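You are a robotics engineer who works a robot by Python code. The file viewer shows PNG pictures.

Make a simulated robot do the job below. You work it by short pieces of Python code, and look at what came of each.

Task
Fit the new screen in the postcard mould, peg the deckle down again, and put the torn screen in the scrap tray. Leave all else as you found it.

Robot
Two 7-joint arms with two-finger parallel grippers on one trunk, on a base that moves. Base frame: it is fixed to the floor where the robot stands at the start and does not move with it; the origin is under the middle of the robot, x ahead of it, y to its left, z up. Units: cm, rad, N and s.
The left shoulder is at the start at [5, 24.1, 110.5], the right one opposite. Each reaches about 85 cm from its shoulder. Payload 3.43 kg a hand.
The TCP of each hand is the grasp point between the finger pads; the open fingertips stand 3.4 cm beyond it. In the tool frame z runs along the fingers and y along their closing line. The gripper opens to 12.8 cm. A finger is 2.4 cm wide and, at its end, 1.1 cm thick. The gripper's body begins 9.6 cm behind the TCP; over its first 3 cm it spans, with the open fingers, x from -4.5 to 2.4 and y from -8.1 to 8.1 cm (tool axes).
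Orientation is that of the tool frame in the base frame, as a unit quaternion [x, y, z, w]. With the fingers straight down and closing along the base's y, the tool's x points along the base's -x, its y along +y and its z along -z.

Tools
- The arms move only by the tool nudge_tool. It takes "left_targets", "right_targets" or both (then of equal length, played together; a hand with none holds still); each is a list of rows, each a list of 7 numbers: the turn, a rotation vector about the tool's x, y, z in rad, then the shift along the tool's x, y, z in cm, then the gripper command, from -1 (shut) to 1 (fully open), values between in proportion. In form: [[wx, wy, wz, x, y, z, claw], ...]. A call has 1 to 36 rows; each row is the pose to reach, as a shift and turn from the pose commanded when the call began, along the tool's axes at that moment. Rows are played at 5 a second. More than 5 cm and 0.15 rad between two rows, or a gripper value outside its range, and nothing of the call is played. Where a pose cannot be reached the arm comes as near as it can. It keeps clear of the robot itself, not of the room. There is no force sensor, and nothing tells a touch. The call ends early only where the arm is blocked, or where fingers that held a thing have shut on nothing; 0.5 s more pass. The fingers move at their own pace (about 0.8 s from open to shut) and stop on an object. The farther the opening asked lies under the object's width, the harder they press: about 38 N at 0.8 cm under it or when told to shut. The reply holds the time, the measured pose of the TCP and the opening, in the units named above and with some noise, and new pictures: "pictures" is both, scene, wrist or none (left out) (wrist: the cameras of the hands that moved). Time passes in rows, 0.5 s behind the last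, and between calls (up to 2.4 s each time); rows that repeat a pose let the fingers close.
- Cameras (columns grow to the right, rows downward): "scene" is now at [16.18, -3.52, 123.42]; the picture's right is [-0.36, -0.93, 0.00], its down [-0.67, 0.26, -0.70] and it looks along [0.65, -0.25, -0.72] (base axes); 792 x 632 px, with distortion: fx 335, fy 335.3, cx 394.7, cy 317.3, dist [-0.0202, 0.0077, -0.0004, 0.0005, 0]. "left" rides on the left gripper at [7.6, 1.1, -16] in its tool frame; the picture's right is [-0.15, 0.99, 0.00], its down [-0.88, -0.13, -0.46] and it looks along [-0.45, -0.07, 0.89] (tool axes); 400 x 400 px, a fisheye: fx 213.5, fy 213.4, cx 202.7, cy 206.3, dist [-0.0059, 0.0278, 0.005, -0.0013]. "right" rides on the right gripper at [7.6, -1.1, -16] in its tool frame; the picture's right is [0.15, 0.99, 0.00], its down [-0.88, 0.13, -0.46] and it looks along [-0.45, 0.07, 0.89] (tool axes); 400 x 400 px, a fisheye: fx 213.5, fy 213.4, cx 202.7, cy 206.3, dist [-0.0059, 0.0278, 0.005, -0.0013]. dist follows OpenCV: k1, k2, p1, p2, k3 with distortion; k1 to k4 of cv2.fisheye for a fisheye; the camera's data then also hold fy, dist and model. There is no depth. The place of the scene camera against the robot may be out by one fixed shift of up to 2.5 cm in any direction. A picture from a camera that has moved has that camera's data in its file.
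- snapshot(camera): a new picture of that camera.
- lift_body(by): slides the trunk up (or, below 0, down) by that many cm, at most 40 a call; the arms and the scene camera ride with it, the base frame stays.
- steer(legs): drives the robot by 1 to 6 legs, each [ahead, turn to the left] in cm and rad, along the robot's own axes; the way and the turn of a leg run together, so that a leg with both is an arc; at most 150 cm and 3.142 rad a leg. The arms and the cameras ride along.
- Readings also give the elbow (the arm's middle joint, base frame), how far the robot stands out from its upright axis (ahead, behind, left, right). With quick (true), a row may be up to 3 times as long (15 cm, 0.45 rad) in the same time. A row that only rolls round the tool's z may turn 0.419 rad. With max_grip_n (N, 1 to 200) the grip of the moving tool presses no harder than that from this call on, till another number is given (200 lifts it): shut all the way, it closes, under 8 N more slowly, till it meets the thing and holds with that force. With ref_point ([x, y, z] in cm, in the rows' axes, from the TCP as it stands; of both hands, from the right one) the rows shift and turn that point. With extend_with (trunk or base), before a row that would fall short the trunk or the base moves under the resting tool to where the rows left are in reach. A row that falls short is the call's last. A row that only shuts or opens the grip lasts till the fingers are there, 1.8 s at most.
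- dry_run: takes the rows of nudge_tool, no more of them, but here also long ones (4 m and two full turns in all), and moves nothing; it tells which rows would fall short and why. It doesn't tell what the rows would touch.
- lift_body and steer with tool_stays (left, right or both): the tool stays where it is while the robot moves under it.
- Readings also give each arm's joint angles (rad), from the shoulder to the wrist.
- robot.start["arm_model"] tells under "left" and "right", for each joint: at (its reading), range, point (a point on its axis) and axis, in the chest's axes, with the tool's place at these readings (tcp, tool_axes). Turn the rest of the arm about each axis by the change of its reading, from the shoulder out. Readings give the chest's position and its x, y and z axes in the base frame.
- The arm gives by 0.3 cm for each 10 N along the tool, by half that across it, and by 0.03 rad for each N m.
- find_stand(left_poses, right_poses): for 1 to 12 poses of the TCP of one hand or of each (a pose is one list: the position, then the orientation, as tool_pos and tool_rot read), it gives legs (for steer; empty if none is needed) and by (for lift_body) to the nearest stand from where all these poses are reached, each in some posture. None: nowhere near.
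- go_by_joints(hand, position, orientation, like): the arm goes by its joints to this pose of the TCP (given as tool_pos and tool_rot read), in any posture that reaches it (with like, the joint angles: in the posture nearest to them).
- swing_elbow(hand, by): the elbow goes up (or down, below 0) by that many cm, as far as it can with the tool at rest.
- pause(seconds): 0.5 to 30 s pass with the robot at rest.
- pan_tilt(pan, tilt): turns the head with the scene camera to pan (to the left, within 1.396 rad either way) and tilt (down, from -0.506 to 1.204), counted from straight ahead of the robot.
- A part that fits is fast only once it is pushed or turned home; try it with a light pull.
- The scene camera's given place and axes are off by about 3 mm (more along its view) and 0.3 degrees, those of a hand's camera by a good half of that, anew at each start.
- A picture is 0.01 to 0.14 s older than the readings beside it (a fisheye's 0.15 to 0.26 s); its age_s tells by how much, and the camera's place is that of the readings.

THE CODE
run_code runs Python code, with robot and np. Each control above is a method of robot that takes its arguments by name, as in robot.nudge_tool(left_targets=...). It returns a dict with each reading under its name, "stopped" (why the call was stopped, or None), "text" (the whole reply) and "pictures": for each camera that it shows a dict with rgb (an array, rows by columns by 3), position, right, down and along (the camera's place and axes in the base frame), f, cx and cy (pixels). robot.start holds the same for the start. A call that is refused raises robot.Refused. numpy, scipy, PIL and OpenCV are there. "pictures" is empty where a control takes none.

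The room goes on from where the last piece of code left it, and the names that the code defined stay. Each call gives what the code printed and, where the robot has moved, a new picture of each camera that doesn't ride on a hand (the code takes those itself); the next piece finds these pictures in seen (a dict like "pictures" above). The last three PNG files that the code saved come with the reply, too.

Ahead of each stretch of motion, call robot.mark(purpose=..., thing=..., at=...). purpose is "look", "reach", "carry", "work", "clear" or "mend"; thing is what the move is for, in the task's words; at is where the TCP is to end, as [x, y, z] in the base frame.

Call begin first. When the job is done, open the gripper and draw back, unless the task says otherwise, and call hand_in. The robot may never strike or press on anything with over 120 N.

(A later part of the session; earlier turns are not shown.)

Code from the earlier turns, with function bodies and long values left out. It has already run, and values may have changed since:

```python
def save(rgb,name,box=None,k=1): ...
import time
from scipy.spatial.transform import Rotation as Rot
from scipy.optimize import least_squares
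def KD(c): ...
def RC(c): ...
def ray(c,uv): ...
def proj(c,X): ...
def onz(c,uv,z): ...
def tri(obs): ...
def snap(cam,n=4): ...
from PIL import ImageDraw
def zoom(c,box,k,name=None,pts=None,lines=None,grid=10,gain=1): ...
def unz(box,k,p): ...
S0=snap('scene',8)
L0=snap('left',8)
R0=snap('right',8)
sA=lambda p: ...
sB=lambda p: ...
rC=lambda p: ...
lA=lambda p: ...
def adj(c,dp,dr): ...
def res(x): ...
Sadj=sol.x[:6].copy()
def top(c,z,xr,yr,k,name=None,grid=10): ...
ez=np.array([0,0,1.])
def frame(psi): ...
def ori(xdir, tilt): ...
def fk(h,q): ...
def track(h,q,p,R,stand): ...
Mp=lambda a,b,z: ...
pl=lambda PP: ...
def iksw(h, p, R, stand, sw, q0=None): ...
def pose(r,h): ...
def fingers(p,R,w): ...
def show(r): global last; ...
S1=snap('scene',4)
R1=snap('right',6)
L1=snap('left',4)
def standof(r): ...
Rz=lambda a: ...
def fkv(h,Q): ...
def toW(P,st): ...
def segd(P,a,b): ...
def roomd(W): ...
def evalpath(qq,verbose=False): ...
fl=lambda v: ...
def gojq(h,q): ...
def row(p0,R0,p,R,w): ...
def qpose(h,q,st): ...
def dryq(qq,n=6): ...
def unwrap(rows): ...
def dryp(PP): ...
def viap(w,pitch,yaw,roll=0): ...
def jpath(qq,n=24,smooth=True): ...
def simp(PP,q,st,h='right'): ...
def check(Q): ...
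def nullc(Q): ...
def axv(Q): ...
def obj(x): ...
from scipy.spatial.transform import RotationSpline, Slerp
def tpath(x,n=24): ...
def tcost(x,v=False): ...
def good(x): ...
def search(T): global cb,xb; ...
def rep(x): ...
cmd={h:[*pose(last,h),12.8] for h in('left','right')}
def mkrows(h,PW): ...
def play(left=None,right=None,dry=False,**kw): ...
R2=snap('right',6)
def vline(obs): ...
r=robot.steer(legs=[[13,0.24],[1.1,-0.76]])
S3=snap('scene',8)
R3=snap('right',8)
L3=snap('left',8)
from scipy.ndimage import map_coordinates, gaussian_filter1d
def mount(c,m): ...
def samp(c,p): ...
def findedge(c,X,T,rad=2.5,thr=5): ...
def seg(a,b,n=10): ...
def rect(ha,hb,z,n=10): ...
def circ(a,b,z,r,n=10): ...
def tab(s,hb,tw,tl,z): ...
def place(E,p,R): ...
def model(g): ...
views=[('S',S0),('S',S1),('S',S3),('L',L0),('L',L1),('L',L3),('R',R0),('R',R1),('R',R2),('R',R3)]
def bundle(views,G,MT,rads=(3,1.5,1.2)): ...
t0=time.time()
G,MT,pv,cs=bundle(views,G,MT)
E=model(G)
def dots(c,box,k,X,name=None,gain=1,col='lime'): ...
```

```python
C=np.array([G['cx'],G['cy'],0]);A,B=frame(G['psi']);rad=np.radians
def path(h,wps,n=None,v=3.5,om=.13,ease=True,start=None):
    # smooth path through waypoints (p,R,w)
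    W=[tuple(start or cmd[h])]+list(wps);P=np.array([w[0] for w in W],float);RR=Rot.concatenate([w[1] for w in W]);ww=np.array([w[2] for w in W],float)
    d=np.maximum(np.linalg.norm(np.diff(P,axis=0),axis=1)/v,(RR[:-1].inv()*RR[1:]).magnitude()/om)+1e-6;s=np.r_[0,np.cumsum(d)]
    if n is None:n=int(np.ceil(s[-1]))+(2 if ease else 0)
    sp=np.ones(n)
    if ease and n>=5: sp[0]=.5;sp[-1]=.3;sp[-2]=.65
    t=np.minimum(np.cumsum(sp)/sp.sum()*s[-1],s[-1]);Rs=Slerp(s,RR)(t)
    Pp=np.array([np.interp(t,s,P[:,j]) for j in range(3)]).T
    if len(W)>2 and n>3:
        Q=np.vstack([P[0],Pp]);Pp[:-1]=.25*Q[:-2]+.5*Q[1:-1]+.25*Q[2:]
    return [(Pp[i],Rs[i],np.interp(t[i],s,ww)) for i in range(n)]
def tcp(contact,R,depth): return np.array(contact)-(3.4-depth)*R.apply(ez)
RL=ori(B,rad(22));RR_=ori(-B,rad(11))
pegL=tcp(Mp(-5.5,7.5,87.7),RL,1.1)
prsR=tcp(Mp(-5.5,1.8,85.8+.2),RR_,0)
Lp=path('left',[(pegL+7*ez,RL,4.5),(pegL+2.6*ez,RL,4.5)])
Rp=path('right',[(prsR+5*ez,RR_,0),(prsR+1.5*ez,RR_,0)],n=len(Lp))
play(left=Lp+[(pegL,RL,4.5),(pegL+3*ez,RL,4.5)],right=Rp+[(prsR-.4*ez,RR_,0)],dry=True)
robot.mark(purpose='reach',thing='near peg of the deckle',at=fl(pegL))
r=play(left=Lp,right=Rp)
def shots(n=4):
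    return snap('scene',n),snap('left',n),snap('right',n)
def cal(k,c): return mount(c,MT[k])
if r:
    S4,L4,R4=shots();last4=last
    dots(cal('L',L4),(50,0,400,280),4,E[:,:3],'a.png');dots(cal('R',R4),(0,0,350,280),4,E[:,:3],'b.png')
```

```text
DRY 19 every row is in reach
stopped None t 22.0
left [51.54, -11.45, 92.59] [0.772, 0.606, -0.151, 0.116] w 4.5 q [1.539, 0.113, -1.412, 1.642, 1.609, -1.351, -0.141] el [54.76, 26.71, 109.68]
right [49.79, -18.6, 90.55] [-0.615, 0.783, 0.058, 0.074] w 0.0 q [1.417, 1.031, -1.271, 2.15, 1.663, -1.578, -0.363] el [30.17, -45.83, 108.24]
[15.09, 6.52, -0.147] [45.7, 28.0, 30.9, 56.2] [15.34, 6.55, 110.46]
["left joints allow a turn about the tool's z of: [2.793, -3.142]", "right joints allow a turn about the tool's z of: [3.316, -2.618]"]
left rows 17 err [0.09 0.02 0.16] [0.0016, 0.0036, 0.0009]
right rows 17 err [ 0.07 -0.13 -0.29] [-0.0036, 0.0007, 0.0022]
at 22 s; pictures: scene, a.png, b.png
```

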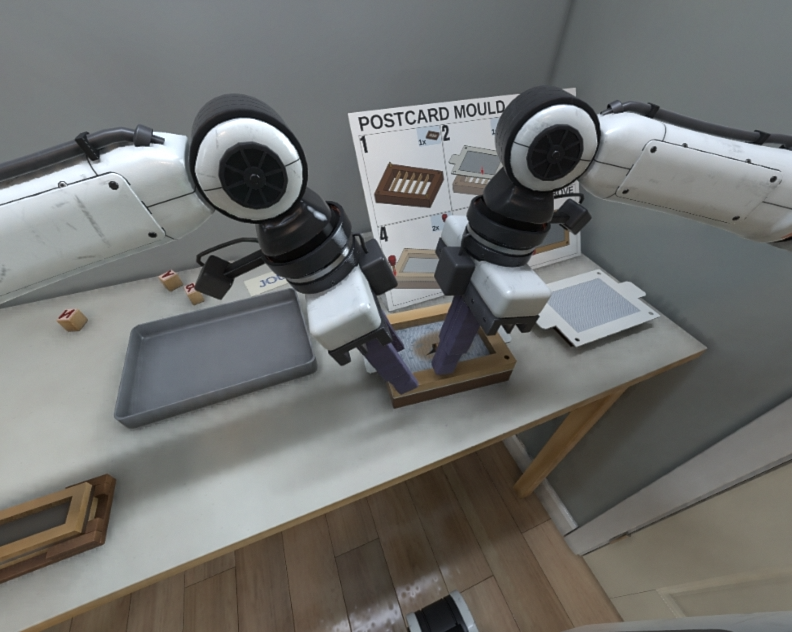

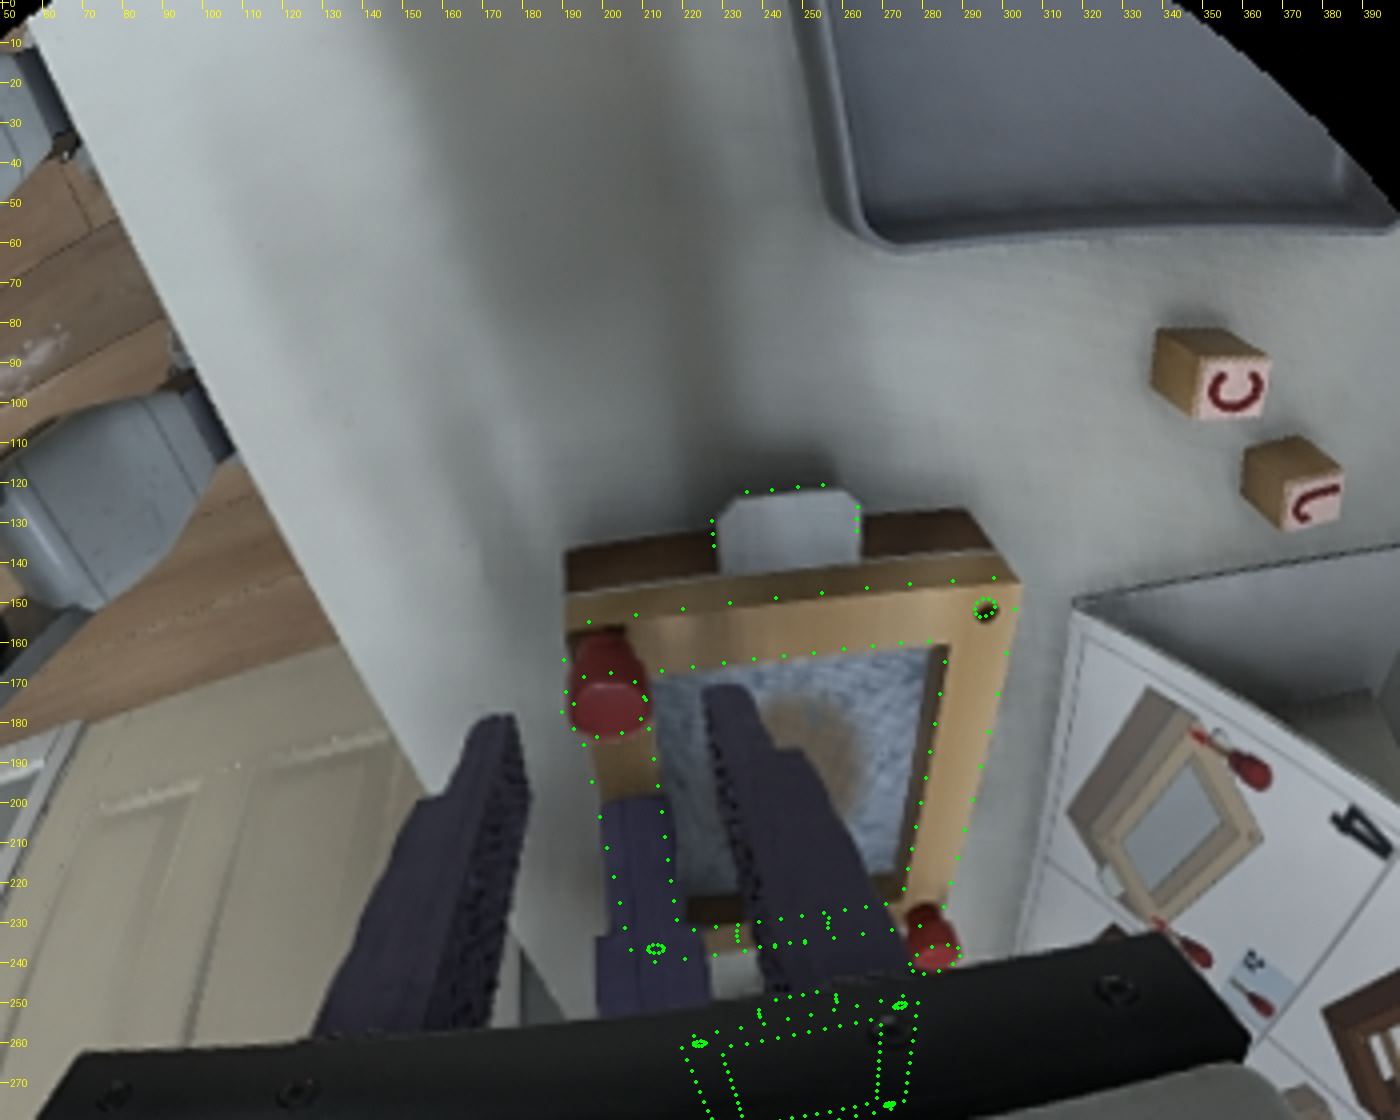

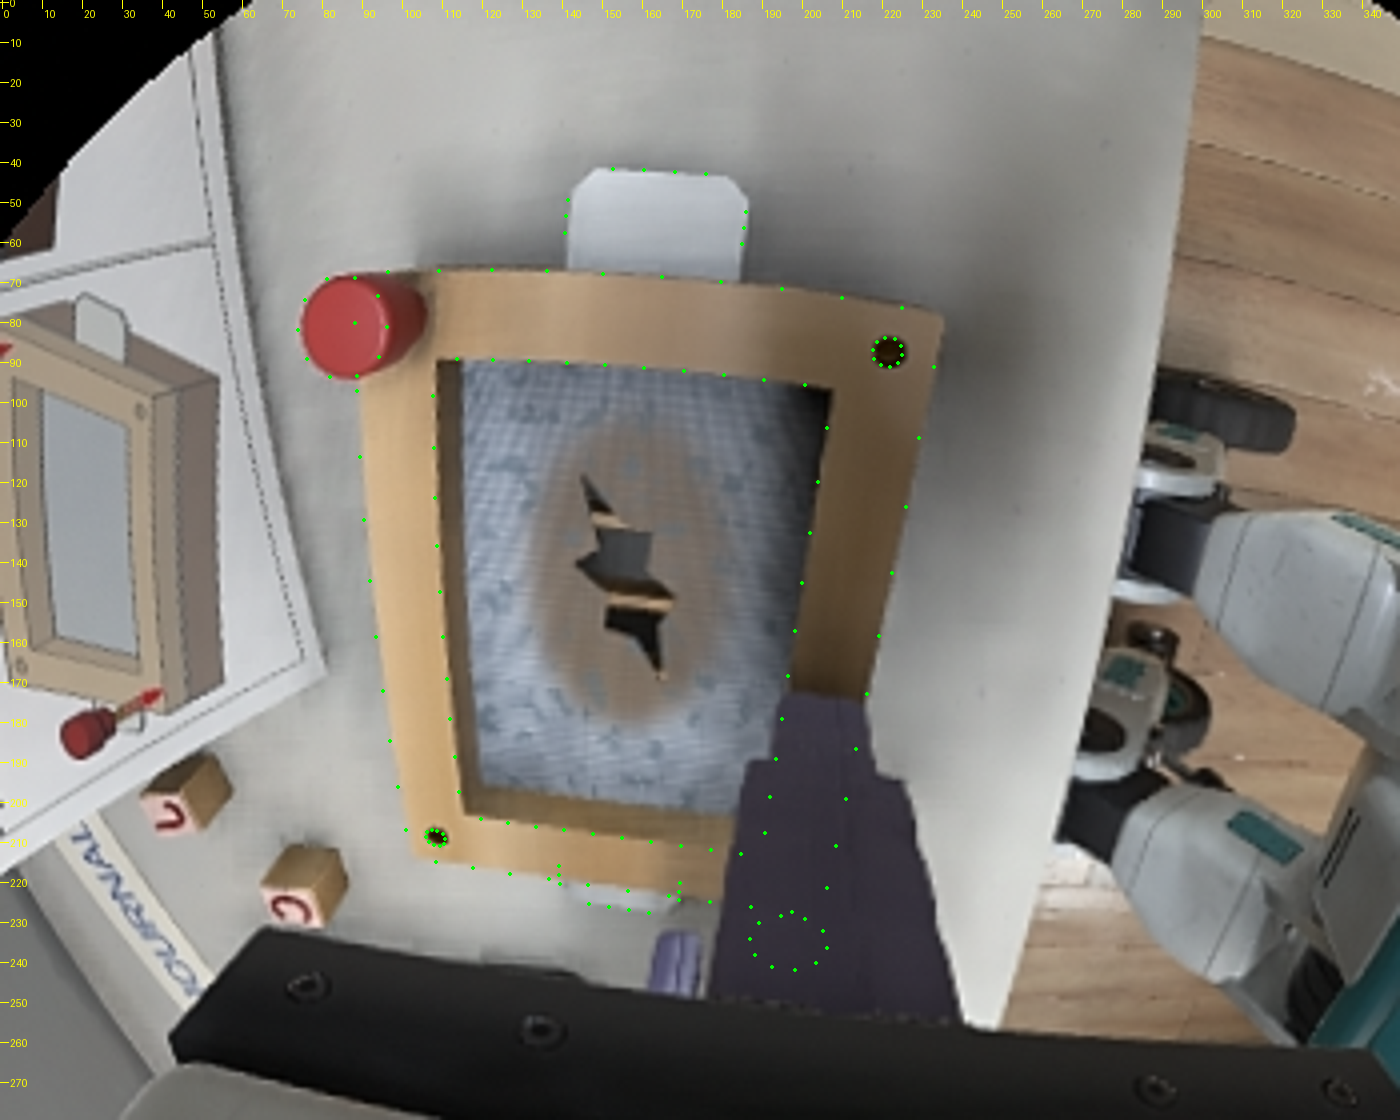

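```python
NM={'left':(np.array([7.6,1.1,-16]),np.array([[-.1455,.9894,0],[-.8805,-.1295,-.456],[-.4512,-.0663,.89]])),'right':(np.array([7.6,-1.1,-16]),np.array([[.1455,.9894,0],[-.8805,.1295,-.456],[-.4512,.0663,.89]]))}
def camtool(h,c):
    R=Rot.from_matrix(RC(c).T@NM[h][1]);return np.array(c['position'])-R.apply(NM[h][0]),R
def cerr(h,c):
    p,R=camtool(h,c);return np.round(p-cmd[h][0],2).tolist(),np.round((R*cmd[h][1].inv()).as_rotvec(),4).tolist()
print(cerr('left',L4),cerr('right',R4))
for i in range(3):
    a=robot.snapshot(camera='left');b=robot.snapshot(camera='right');print(a['taken'],cerr('left',a['pictures']['left']),cerr('right',b['pictures']['right']))
S4,L4,R4=shots()
views+=[('L',L4),('R',R4)]
G,MT,pv,cs=bundle(views,G,MT,(2,1.2))
print({k:round(float(v),3) for k,v in G.items()});print({k:np.round(v,4).tolist() for k,v in MT.items()});print(np.round(pv*[1,1,1,1e3,1e3,1e3],2)[-2:])
zoom(cs[-2],(140,120,280,260),8,'a.png',lines=fingers(*camtool('left',L4),4.5)+fingers(*camtool('right',R4),0),gain=1.6)
zoom(cs[-1],(140,120,280,260),8,'b.png',lines=fingers(*camtool('left',L4),4.5)+fingers(*camtool('right',R4),0),gain=1.4)
```

```text
([0.05, 0.07, 0.01], [0.0045, 0.0037, -0.0019]) ([0.07, -0.05, -0.36], [-0.004, 0.0004, 0.0029])
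 ([0.05, 0.07, 0.01], [0.0045, 0.0037, -0.0019]) ([0.07, -0.05, -0.36], [-0.004, 0.0004, 0.0029])
 ([0.05, 0.07, 0.01], [0.0045, 0.0037, -0.0019]) ([0.07, -0.05, -0.36], [-0.004, 0.0004, 0.0029])
 ([0.05, 0.07, 0.01], [0.0045, 0.0037, -0.0019]) ([0.07, -0.05, -0.36], [-0.004, 0.0004, 0.0029])
{'cx': 54.781, 'cy': -20.984, 'psi': -0.243, 'zd': 85.861, 'ha': 6.532, 'hb': 8.533, 'ia': 4.509, 'ib': 6.508, 'pa': 5.52, 'pb': 7.515, 'rh': 0.324, 'nx': 50.203, 'ny': -47.927, 'npsi': -0.139, 'zn': 84.046, 'tw': 2.025, 'tl': 10.945, 'zs': 84.246, 'zp': 88.184, 'rp': 1.068, 'rs': 0.323}
{'S': [1.0208, 0.5767, 1.4143, -0.0028, -0.0012, -0.0002], 'L': [0.0121, -0.0684, -0.3128, -0.0022, -0.0001, 0.0019], 'R': [-0.1265, -0.0956, 0.1099, 0.0005, -0.0005, 0.0025]}
[[-0.02 -0.01 -0.03 -0.17 -0.1  -0.25]
 [-0.02  0.02 -0.04 -0.19 -0.47 -0.08]]
at 22 s; pictures: a.png, b.png
```

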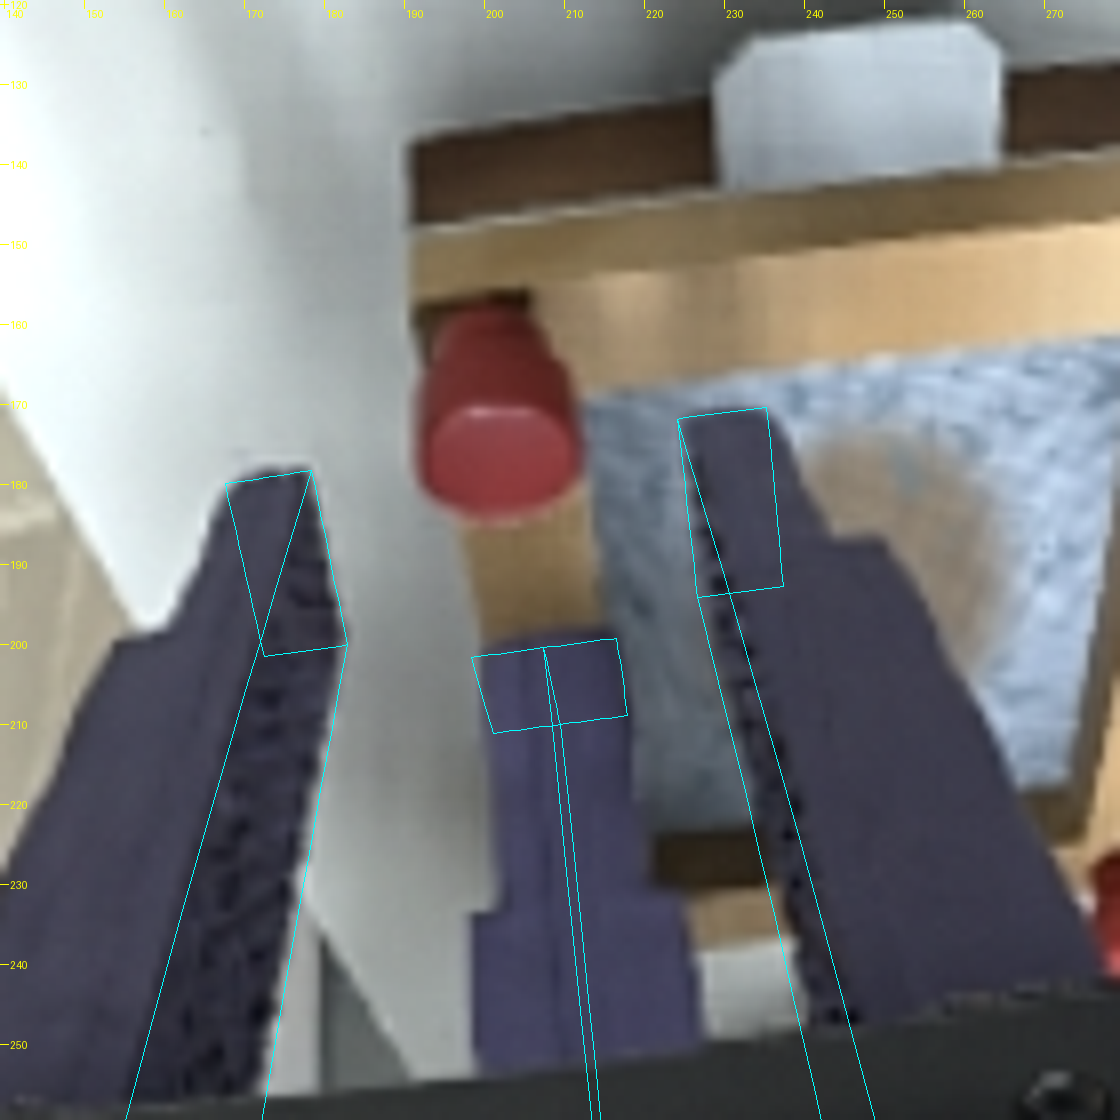

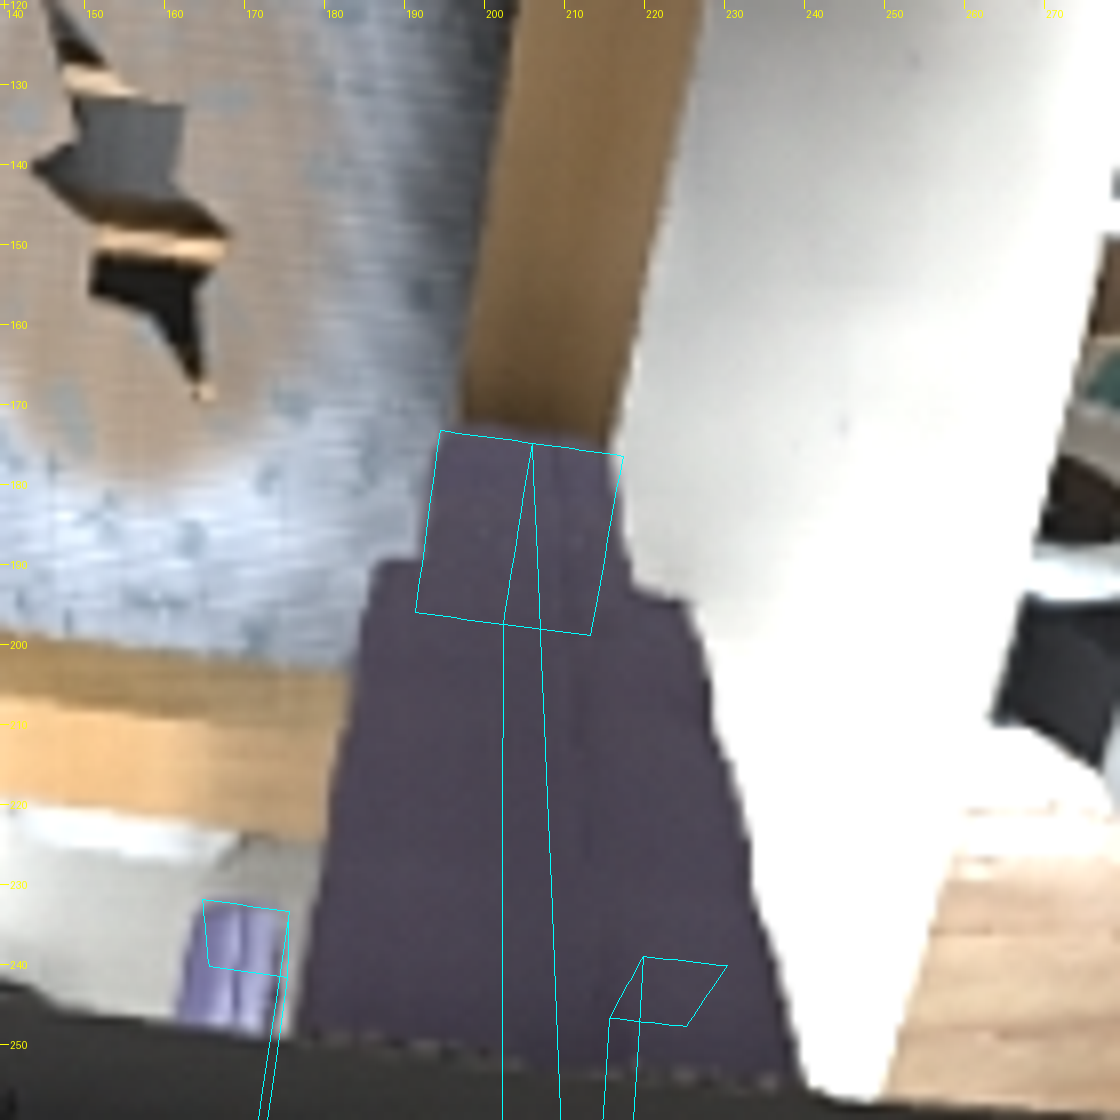

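```python
def sync(h,c,rot=True):
    p,R=camtool(h,c);p2,R2_=pose(last,h);cmd[h][0]=.7*p+.3*p2
    if rot:cmd[h][1]=Rot.concatenate([R,R2_]).mean([.7,.3])
sync('left',L4);sync('right',R4)
C=np.array([G['cx'],G['cy'],0]);A,B=frame(G['psi']);E=model(G)
RL=ori(B,rad(22));RR_=ori(-B,rad(11))
pegL=tcp(Mp(-5.5,7.5,87.75),RL,1.1)
prsR=tcp(Mp(-5.5,1.8,85.86+.23-.45),RR_,0)
robot.mark(purpose='reach',thing='near peg of the deckle',at=fl(pegL))
Lp=path('left',[(pegL,RL,3.6)],n=5)+[(pegL,RL,0)]
r=play(left=Lp,right=path('right',[(prsR,RR_,0)],n=5))
S5,L5,R5=shots(2);print(cerr('left',L5),cerr('right',R5))
if not r['stopped'] and 1.6<r['left_width']<2.4:
    robot.mark(purpose='work',thing='near peg of the deckle',at=fl(pegL+1.5*ez))
    r=play(left=path('left',[(pegL+1.5*ez,RL,0)],n=6))
    S6,L6,R6=shots();print(cerr('left',L6),cerr('right',R6))
    dots(cal('L',L5),(150,100,320,220),6,E[:,:3],'a.png',1.5);dots(cal('L',L6),(150,100,320,220),6,E[:,:3],'b.png',1.5);dots(cal('S',S6),(350,275,530,420),6,E[:,:3],'c.png')
```

```text
stopped None t 24.2
left [51.49, -11.41, 89.9] [0.773, 0.605, -0.149, 0.121] w 2.01 q [1.51, 0.127, -1.461, 1.663, 1.566, -1.295, -0.14] el [54.77, 26.88, 108.78]
right [49.8, -18.36, 89.82] [-0.611, 0.786, 0.056, 0.076] w 0.0 q [1.401, 1.031, -1.278, 2.157, 1.642, -1.562, -0.351] el [29.98, -46.03, 107.84]
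[15.09, 6.52, -0.147] [45.5, 28.0, 31.1, 56.2] [15.23, 6.65, 110.31]
["left joints allow a turn about the tool's z of: [2.793, -3.142]", "right joints allow a turn about the tool's z of: [3.316, -2.618]"]
left rows 6 err [0.04 0.14 0.02] [-0.0037, -0.0061, 0.0014]
right rows 6 err [0.08 0.18 0.84] [-0.0041, -0.004, -0.007]
([0.07, 0.09, 0.09], [-0.0036, -0.0072, 0.0007]) ([-0.04, 0.28, 0.87], [-0.0055, -0.0027, -0.0058])
stopped None t 25.6
left [51.34, -11.38, 91.69] [0.773, 0.605, -0.147, 0.12] w 2.0 q [1.538, 0.12, -1.435, 1.658, 1.592, -1.325, -0.134] el [54.58, 27.04, 109.46]
right [49.8, -18.36, 89.82] [-0.612, 0.786, 0.056, 0.075] w 0.0 q [1.401, 1.031, -1.278, 2.157, 1.642, -1.562, -0.349] el [29.98, -46.03, 107.84]
[15.09, 6.52, -0.147] [45.4, 28.0, 31.0, 56.2] [15.25, 6.63, 110.32]
["left joints allow a turn about the tool's z of: [2.793, -3.142]"]
left rows 6 err [-0.11  0.17  0.31] [0.0002, -0.0079, 0.0016]
([0.1, 0.17, 0.22], [-0.0012, -0.0077, -0.0006]) ([-0.03, 0.28, 0.87], [-0.0054, -0.0019, -0.0055])
at 26 s; pictures: scene, a.png, b.png, c.png
```

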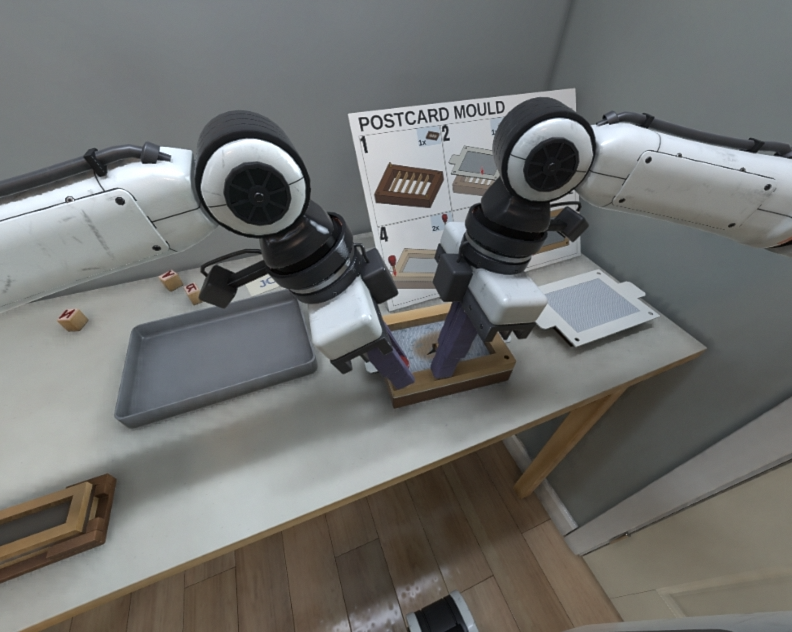

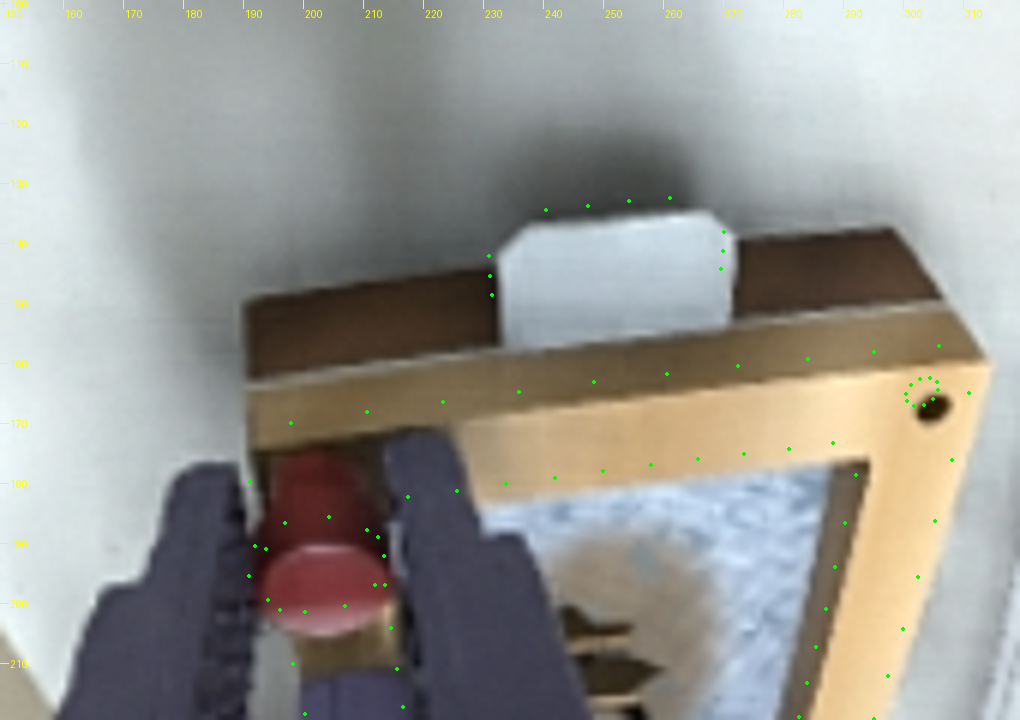

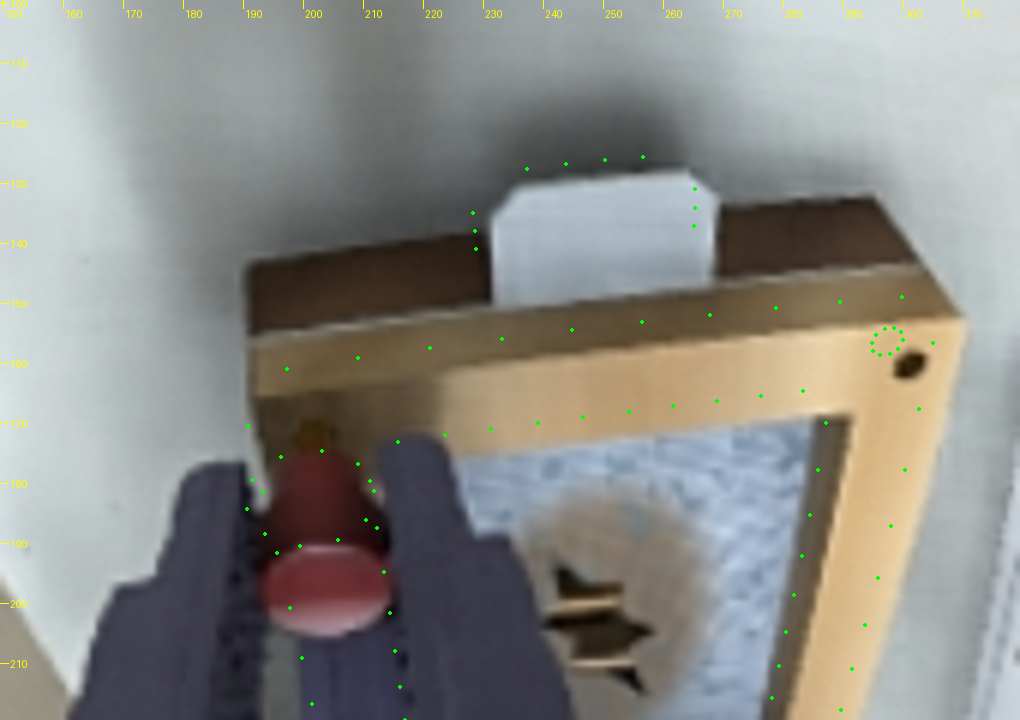

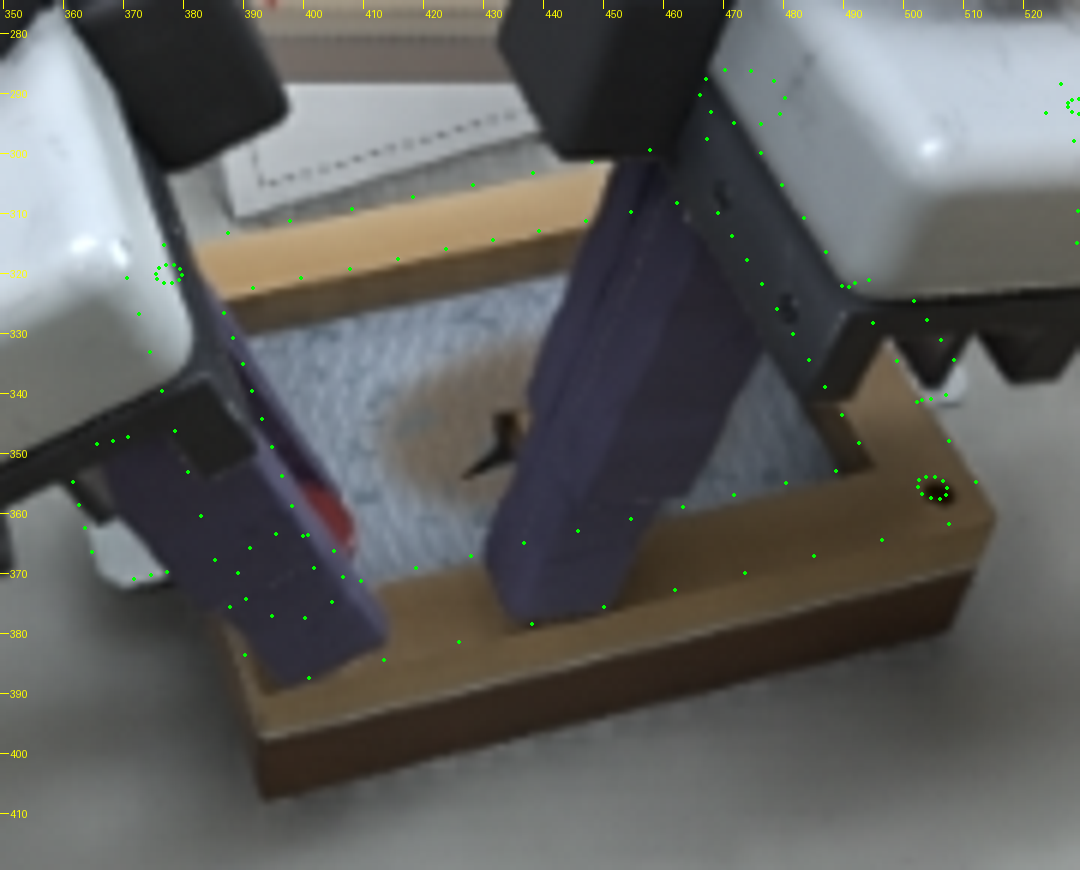

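```python
def locate(c,E,rads=(5,3,1.5,1.2),sp=.4,sr=.008,x=None):
    x=np.zeros(6) if x is None else x
    for rd in rads:
        q,n,ok=findedge(adj(c,x[:3],x[3:]),E[:,:3],E[:,3:],rd);sc=max(.3,rd/4)
        def f(x):
            e=((proj(adj(c,x[:3],x[3:]),E[ok,:3])-q[ok])*n[ok]).sum(1)/sc
            return np.r_[np.sign(e)*np.sqrt(np.log1p(e*e)),x[:3]/sp,x[3:]/sr]
        s=least_squares(f,x,x_scale=[1,1,1,.03,.03,.03]);x=s.x
    c2=adj(c,x[:3],x[3:]);c2['fit']=(np.round(x,4).tolist(),int((np.abs(s.fun[:-6])<.83).sum()),len(E));return c2
def unmount(c,m):
    M=RC(c);c2=adj(c,np.zeros(3),-M.T@m[3:]);c2['position']=c['position']-RC(c2).T@m[:3];return c2
def truetool(h,c): return camtool(h,unmount(c,MT[h[0].upper()]))
def dpose(a,b): return np.round(a[0]-b[0],2).tolist(),np.round((a[1]*b[1].inv()).as_rotvec(),4).tolist()
def baseE(z0,n=12): return rect(6.52,8.52,z0,n)
EMl=np.vstack([rect(6.53,8.53,85.86,16),rect(4.51,6.51,85.86,14),circ(5.52,7.515,85.86,.32),circ(-5.52,-7.515,85.86,.32),tab(1,8.53,2.025,10.945,84.24),tab(-1,8.53,2.025,10.945,84.24)])
EM=place(EMl,C,Rz(G['psi']))
for h,c,ref in(('left',L4,(pegL+2.6*ez,RL)),('left',L5,(pegL,RL)),('left',L6,(pegL+1.5*ez,RL)),('right',R4,(prsR,RR_)),('right',R5,(prsR,RR_)),('right',R6,(prsR,RR_))):
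    c2=locate(cal(h[0].upper(),c),EM);print(h,c2['fit'],'true-ref',dpose(truetool(h,c2),ref),'read-ref',dpose(camtool(h,c),ref))
S7,L7,R7=shots();print(cerr('left',L7),cerr('right',R7))
c2=locate(cal('L',L7),EM);print(c2['fit']);dots(c2,(150,100,320,260),6,EM[:,:3],'a.png',1.5)
zoom(L7,(180,155,225,210),18,'b.png',gain=3)
S3c=cs[2];print('table',tri([(cs[-2],unz((140,120),8,(407,143))),(S3c,unz((350,255),5,(220,769))),(cs[3],lA((1231,128)))]))
```

```text
left ([0.0426, 0.1342, -0.1019, -0.0057, 0.0026, -0.0005], 80, 160) true-ref ([0.05, 0.21, -0.06], [-0.0012, 0.0064, -0.0012]) read-ref ([0.04, 0.14, -0.04], [0.0045, 0.0037, -0.0006])
left ([-0.0491, 0.2449, -0.4057, -0.0044, 0.0001, -0.0018], 78, 160) true-ref ([-0.0, 0.29, -0.25], [-0.008, -0.007, -0.0011]) read-ref ([0.07, 0.09, 0.09], [-0.0036, -0.0072, 0.0007])
left ([-0.1199, -0.0525, -0.6848, 0.0036, 0.0051, 0.0027], 86, 160) true-ref ([-0.05, 0.15, -0.49], [0.0025, -0.0026, 0.002]) read-ref ([0.1, 0.17, 0.22], [-0.0012, -0.0077, -0.0006])
right ([0.0446, -0.0025, 0.1031, -0.0007, 0.0014, -0.0], 108, 160) true-ref ([0.1, 0.01, 1.6], [-0.0047, 0.0018, 0.0041]) read-ref ([0.07, 0.02, 1.5], [-0.004, 0.0004, 0.0042])
right ([0.0294, -0.1422, -0.0452, 0.0015, 0.0007, -0.0001], 111, 160) true-ref ([-0.02, 0.16, 0.84], [-0.004, -0.002, -0.0059]) read-ref ([-0.04, 0.28, 0.87], [-0.0055, -0.0027, -0.0058])
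right ([0.0433, -0.1407, -0.0419, 0.0015, 0.0012, 0.0005], 114, 160) true-ref ([-0.01, 0.16, 0.84], [-0.0039, -0.0007, -0.005]) read-ref ([-0.03, 0.28, 0.87], [-0.0054, -0.0019, -0.0055])
([0.1, 0.17, 0.22], [-0.0012, -0.0077, -0.0006]) ([-0.03, 0.28, 0.87], [-0.0054, -0.0019, -0.0055])
([-0.1179, -0.0485, -0.6757, 0.0038, 0.0053, 0.0028], 85, 160)
table (array([ 50.49, -11.19,  81.48]), [array([-0.2, -0.1]), array([ 0.1, -0. ]), array([-0. ,  0.1])])
at 26 s; pictures: a.png, b.png
```

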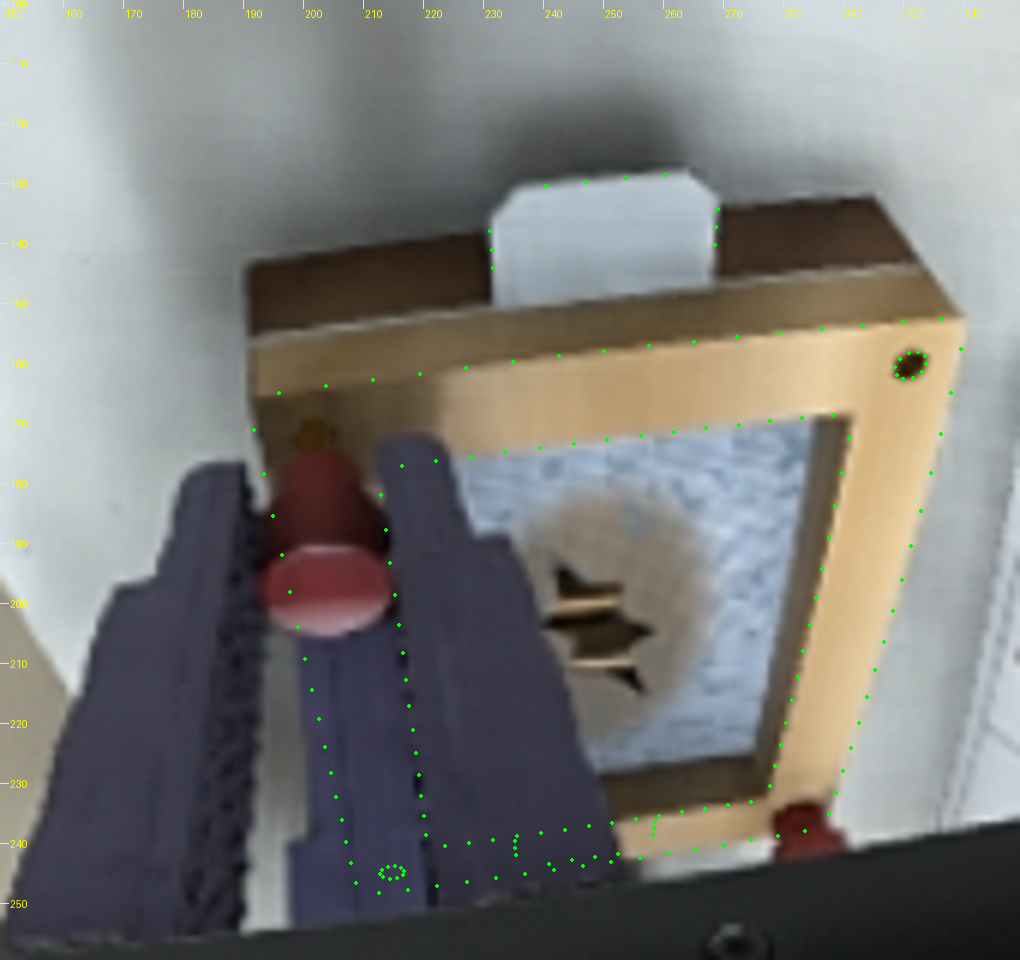

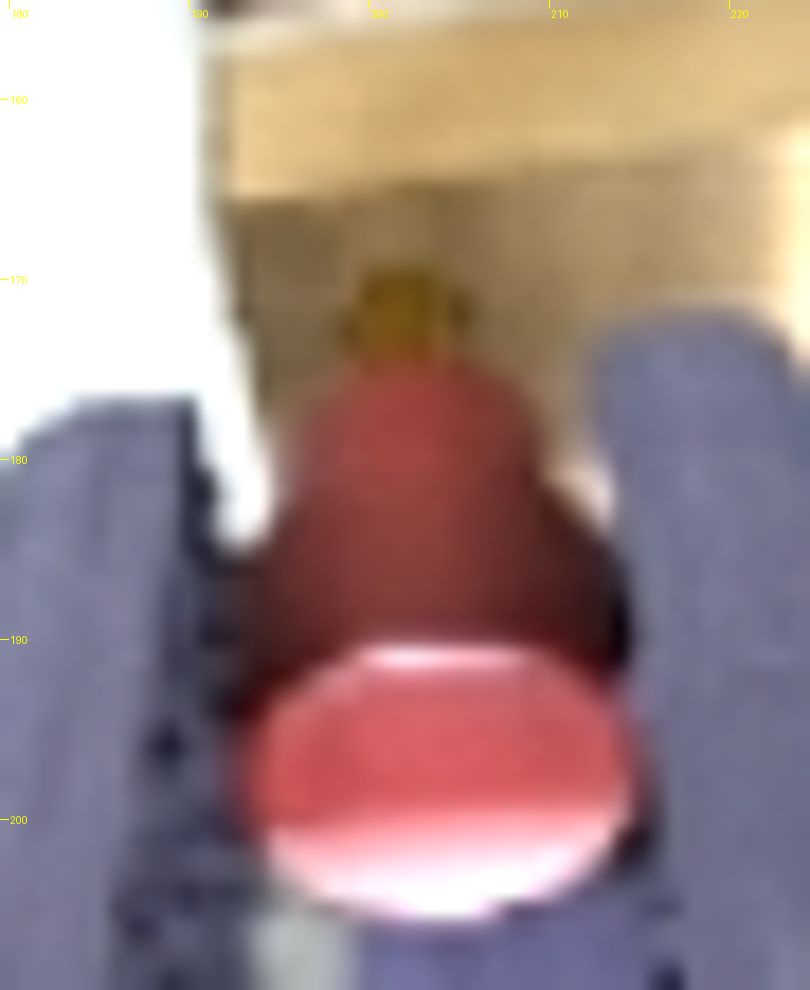

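```python
ims=[]
for S_,L_,R_,w in((S4,L4,R4,4.5),(S5,L5,R5,2.0),(S7,L7,R7,2.0)):
    c=locate(cal('S',S_),model(G),(2,1.2),sp=.1,sr=.002);print(c['fit'])
    ims.append(np.array(zoom(c,(365,335,465,400),7,lines=fingers(*camtool('left',L_),w)+fingers(*camtool('right',R_),0),gain=1.6)))
    ims.append(np.array(zoom(c,(365,335,465,400),7,lines=fingers(*truetool('left',locate(cal('L',L_),EM)),w)+fingers(*truetool('right',locate(cal('R',R_),EM)),0),gain=1.6)))
save(np.vstack([np.hstack(ims[i:i+2]) for i in(0,2,4)]),'a.png')
print(L4['age_s'],L5['age_s'],L6['age_s'],L7['age_s'])
```

```text
([0.1408, 0.0359, 0.0326, 0.0001, -0.0004, 0.0009], 153, 280)
([0.1539, -0.0109, -0.0041, 0.0002, -0.0006, 0.0006], 160, 280)
([0.1456, -0.0168, -0.0074, 0.0001, -0.0008, 0.0008], 154, 280)
0.2 0.206 0.21 0.21
at 26 s; pictures: a.png
```

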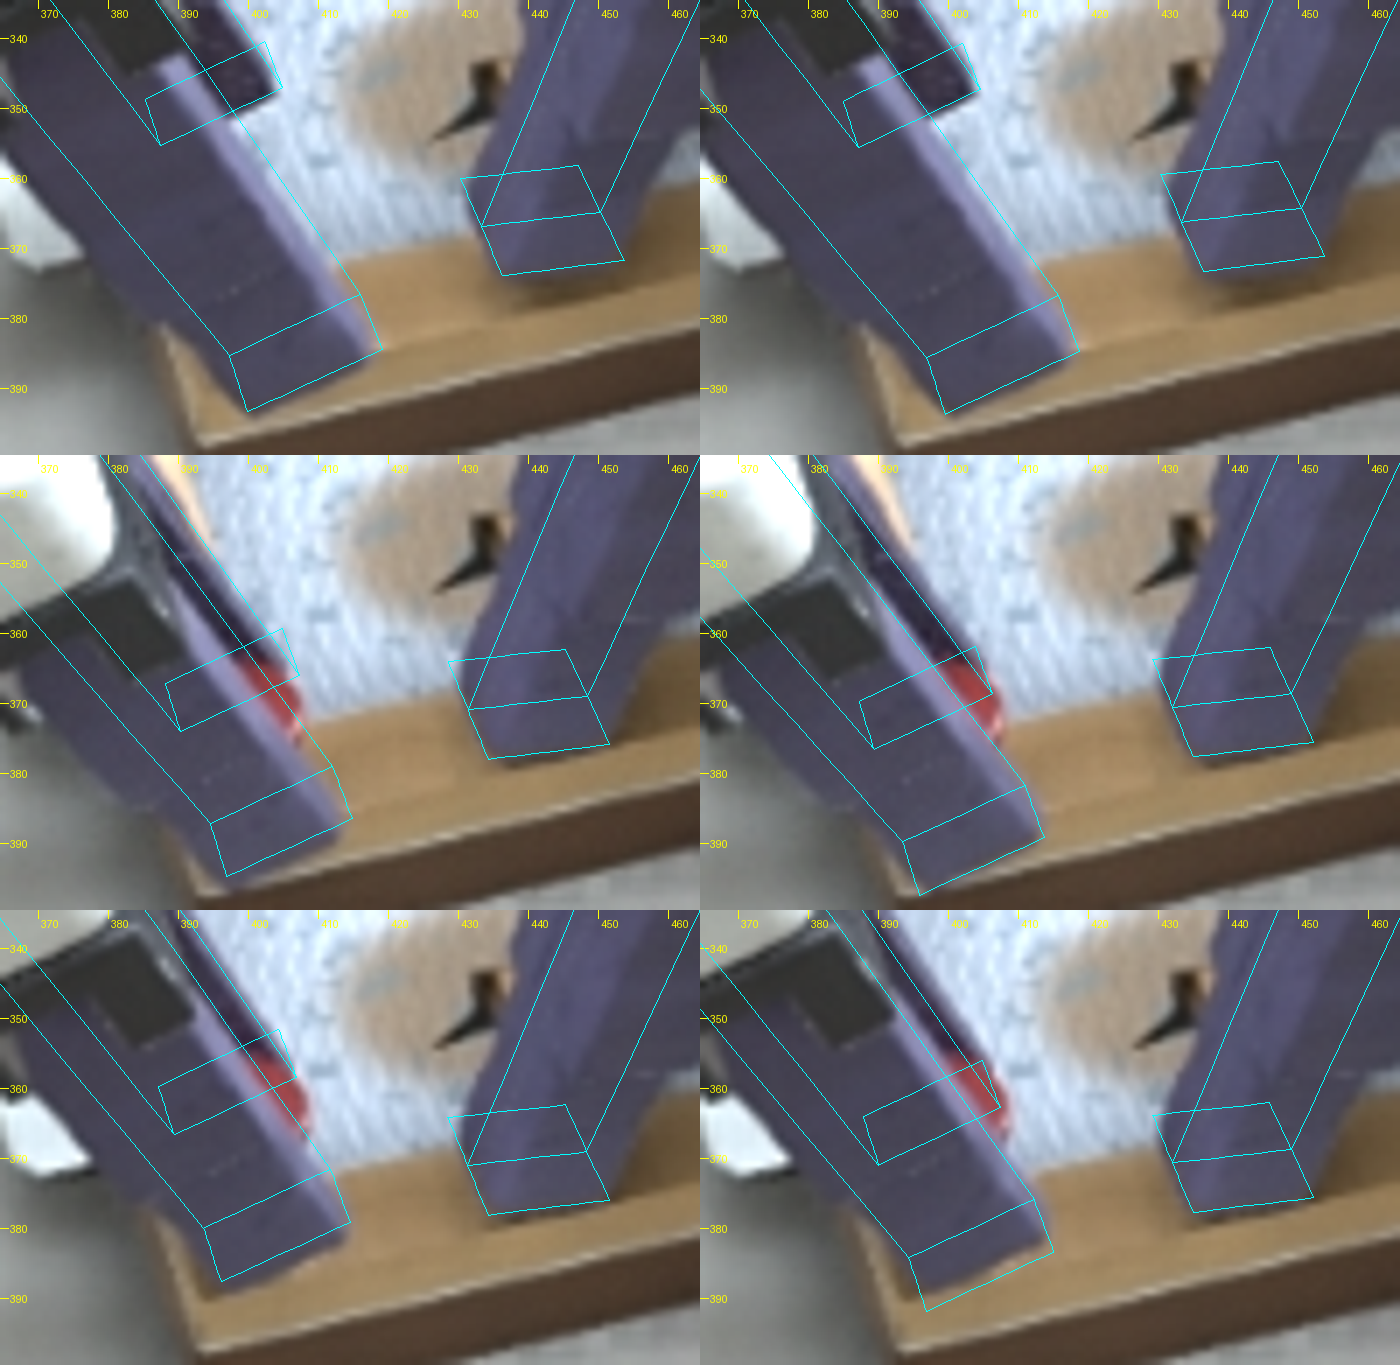

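```python
robot.mark(purpose='clear',thing='near peg of the deckle',at=fl(pegL+4*ez))
Lp=[(pegL+1.3*ez,RL,0),(pegL+1.15*ez,RL,0),(pegL+1.15*ez,RL,4.2)]+[(pegL+z*ez,RL,4.2) for z in(1.6,2.6,3.4,3.6)]
r=play(left=Lp)
S8,L8,R8=shots();c2=locate(cal('L',L8),EM);print(c2['fit'],dpose(truetool('left',c2),cmd['left']))
pegpts=place(np.vstack([circ(-5.5,7.5,88.2,1.07,20),circ(-5.5,7.5,85.86,.32,8)]),C,Rz(G['psi']))[:,:3]
dots(c2,(165,125,245,205),12,pegpts,'a.png',2);dots(locate(cal('S',S8),model(G),(2,1.2),sp=.1,sr=.002),(360,330,460,420),9,pegpts,'b.png',1.4)
```

```text
stopped None t 28.1
left [51.21, -11.47, 93.36] [0.773, 0.604, -0.148, 0.122] w 4.22 q [1.559, 0.115, -1.407, 1.655, 1.614, -1.351, -0.131] el [54.59, 26.77, 110.36]
right [49.8, -18.36, 89.82] [-0.612, 0.786, 0.056, 0.075] w 0.0 q [1.401, 1.031, -1.278, 2.157, 1.642, -1.562, -0.351] el [29.98, -46.03, 107.84]
[15.09, 6.52, -0.147] [45.3, 28.0, 30.9, 56.2] [15.24, 6.63, 110.31]
["left joints allow a turn about the tool's z of: [2.793, -3.142]"]
left rows 7 err [-0.24  0.08 -0.12] [-0.0044, -0.0091, 0.0004]
([-0.1469, 0.293, -0.1958, -0.0042, 0.0015, -0.0025], 81, 160) ([-0.18, 0.18, -0.41], [-0.0071, -0.0071, -0.0])
at 28 s; pictures: scene, a.png, b.png
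```

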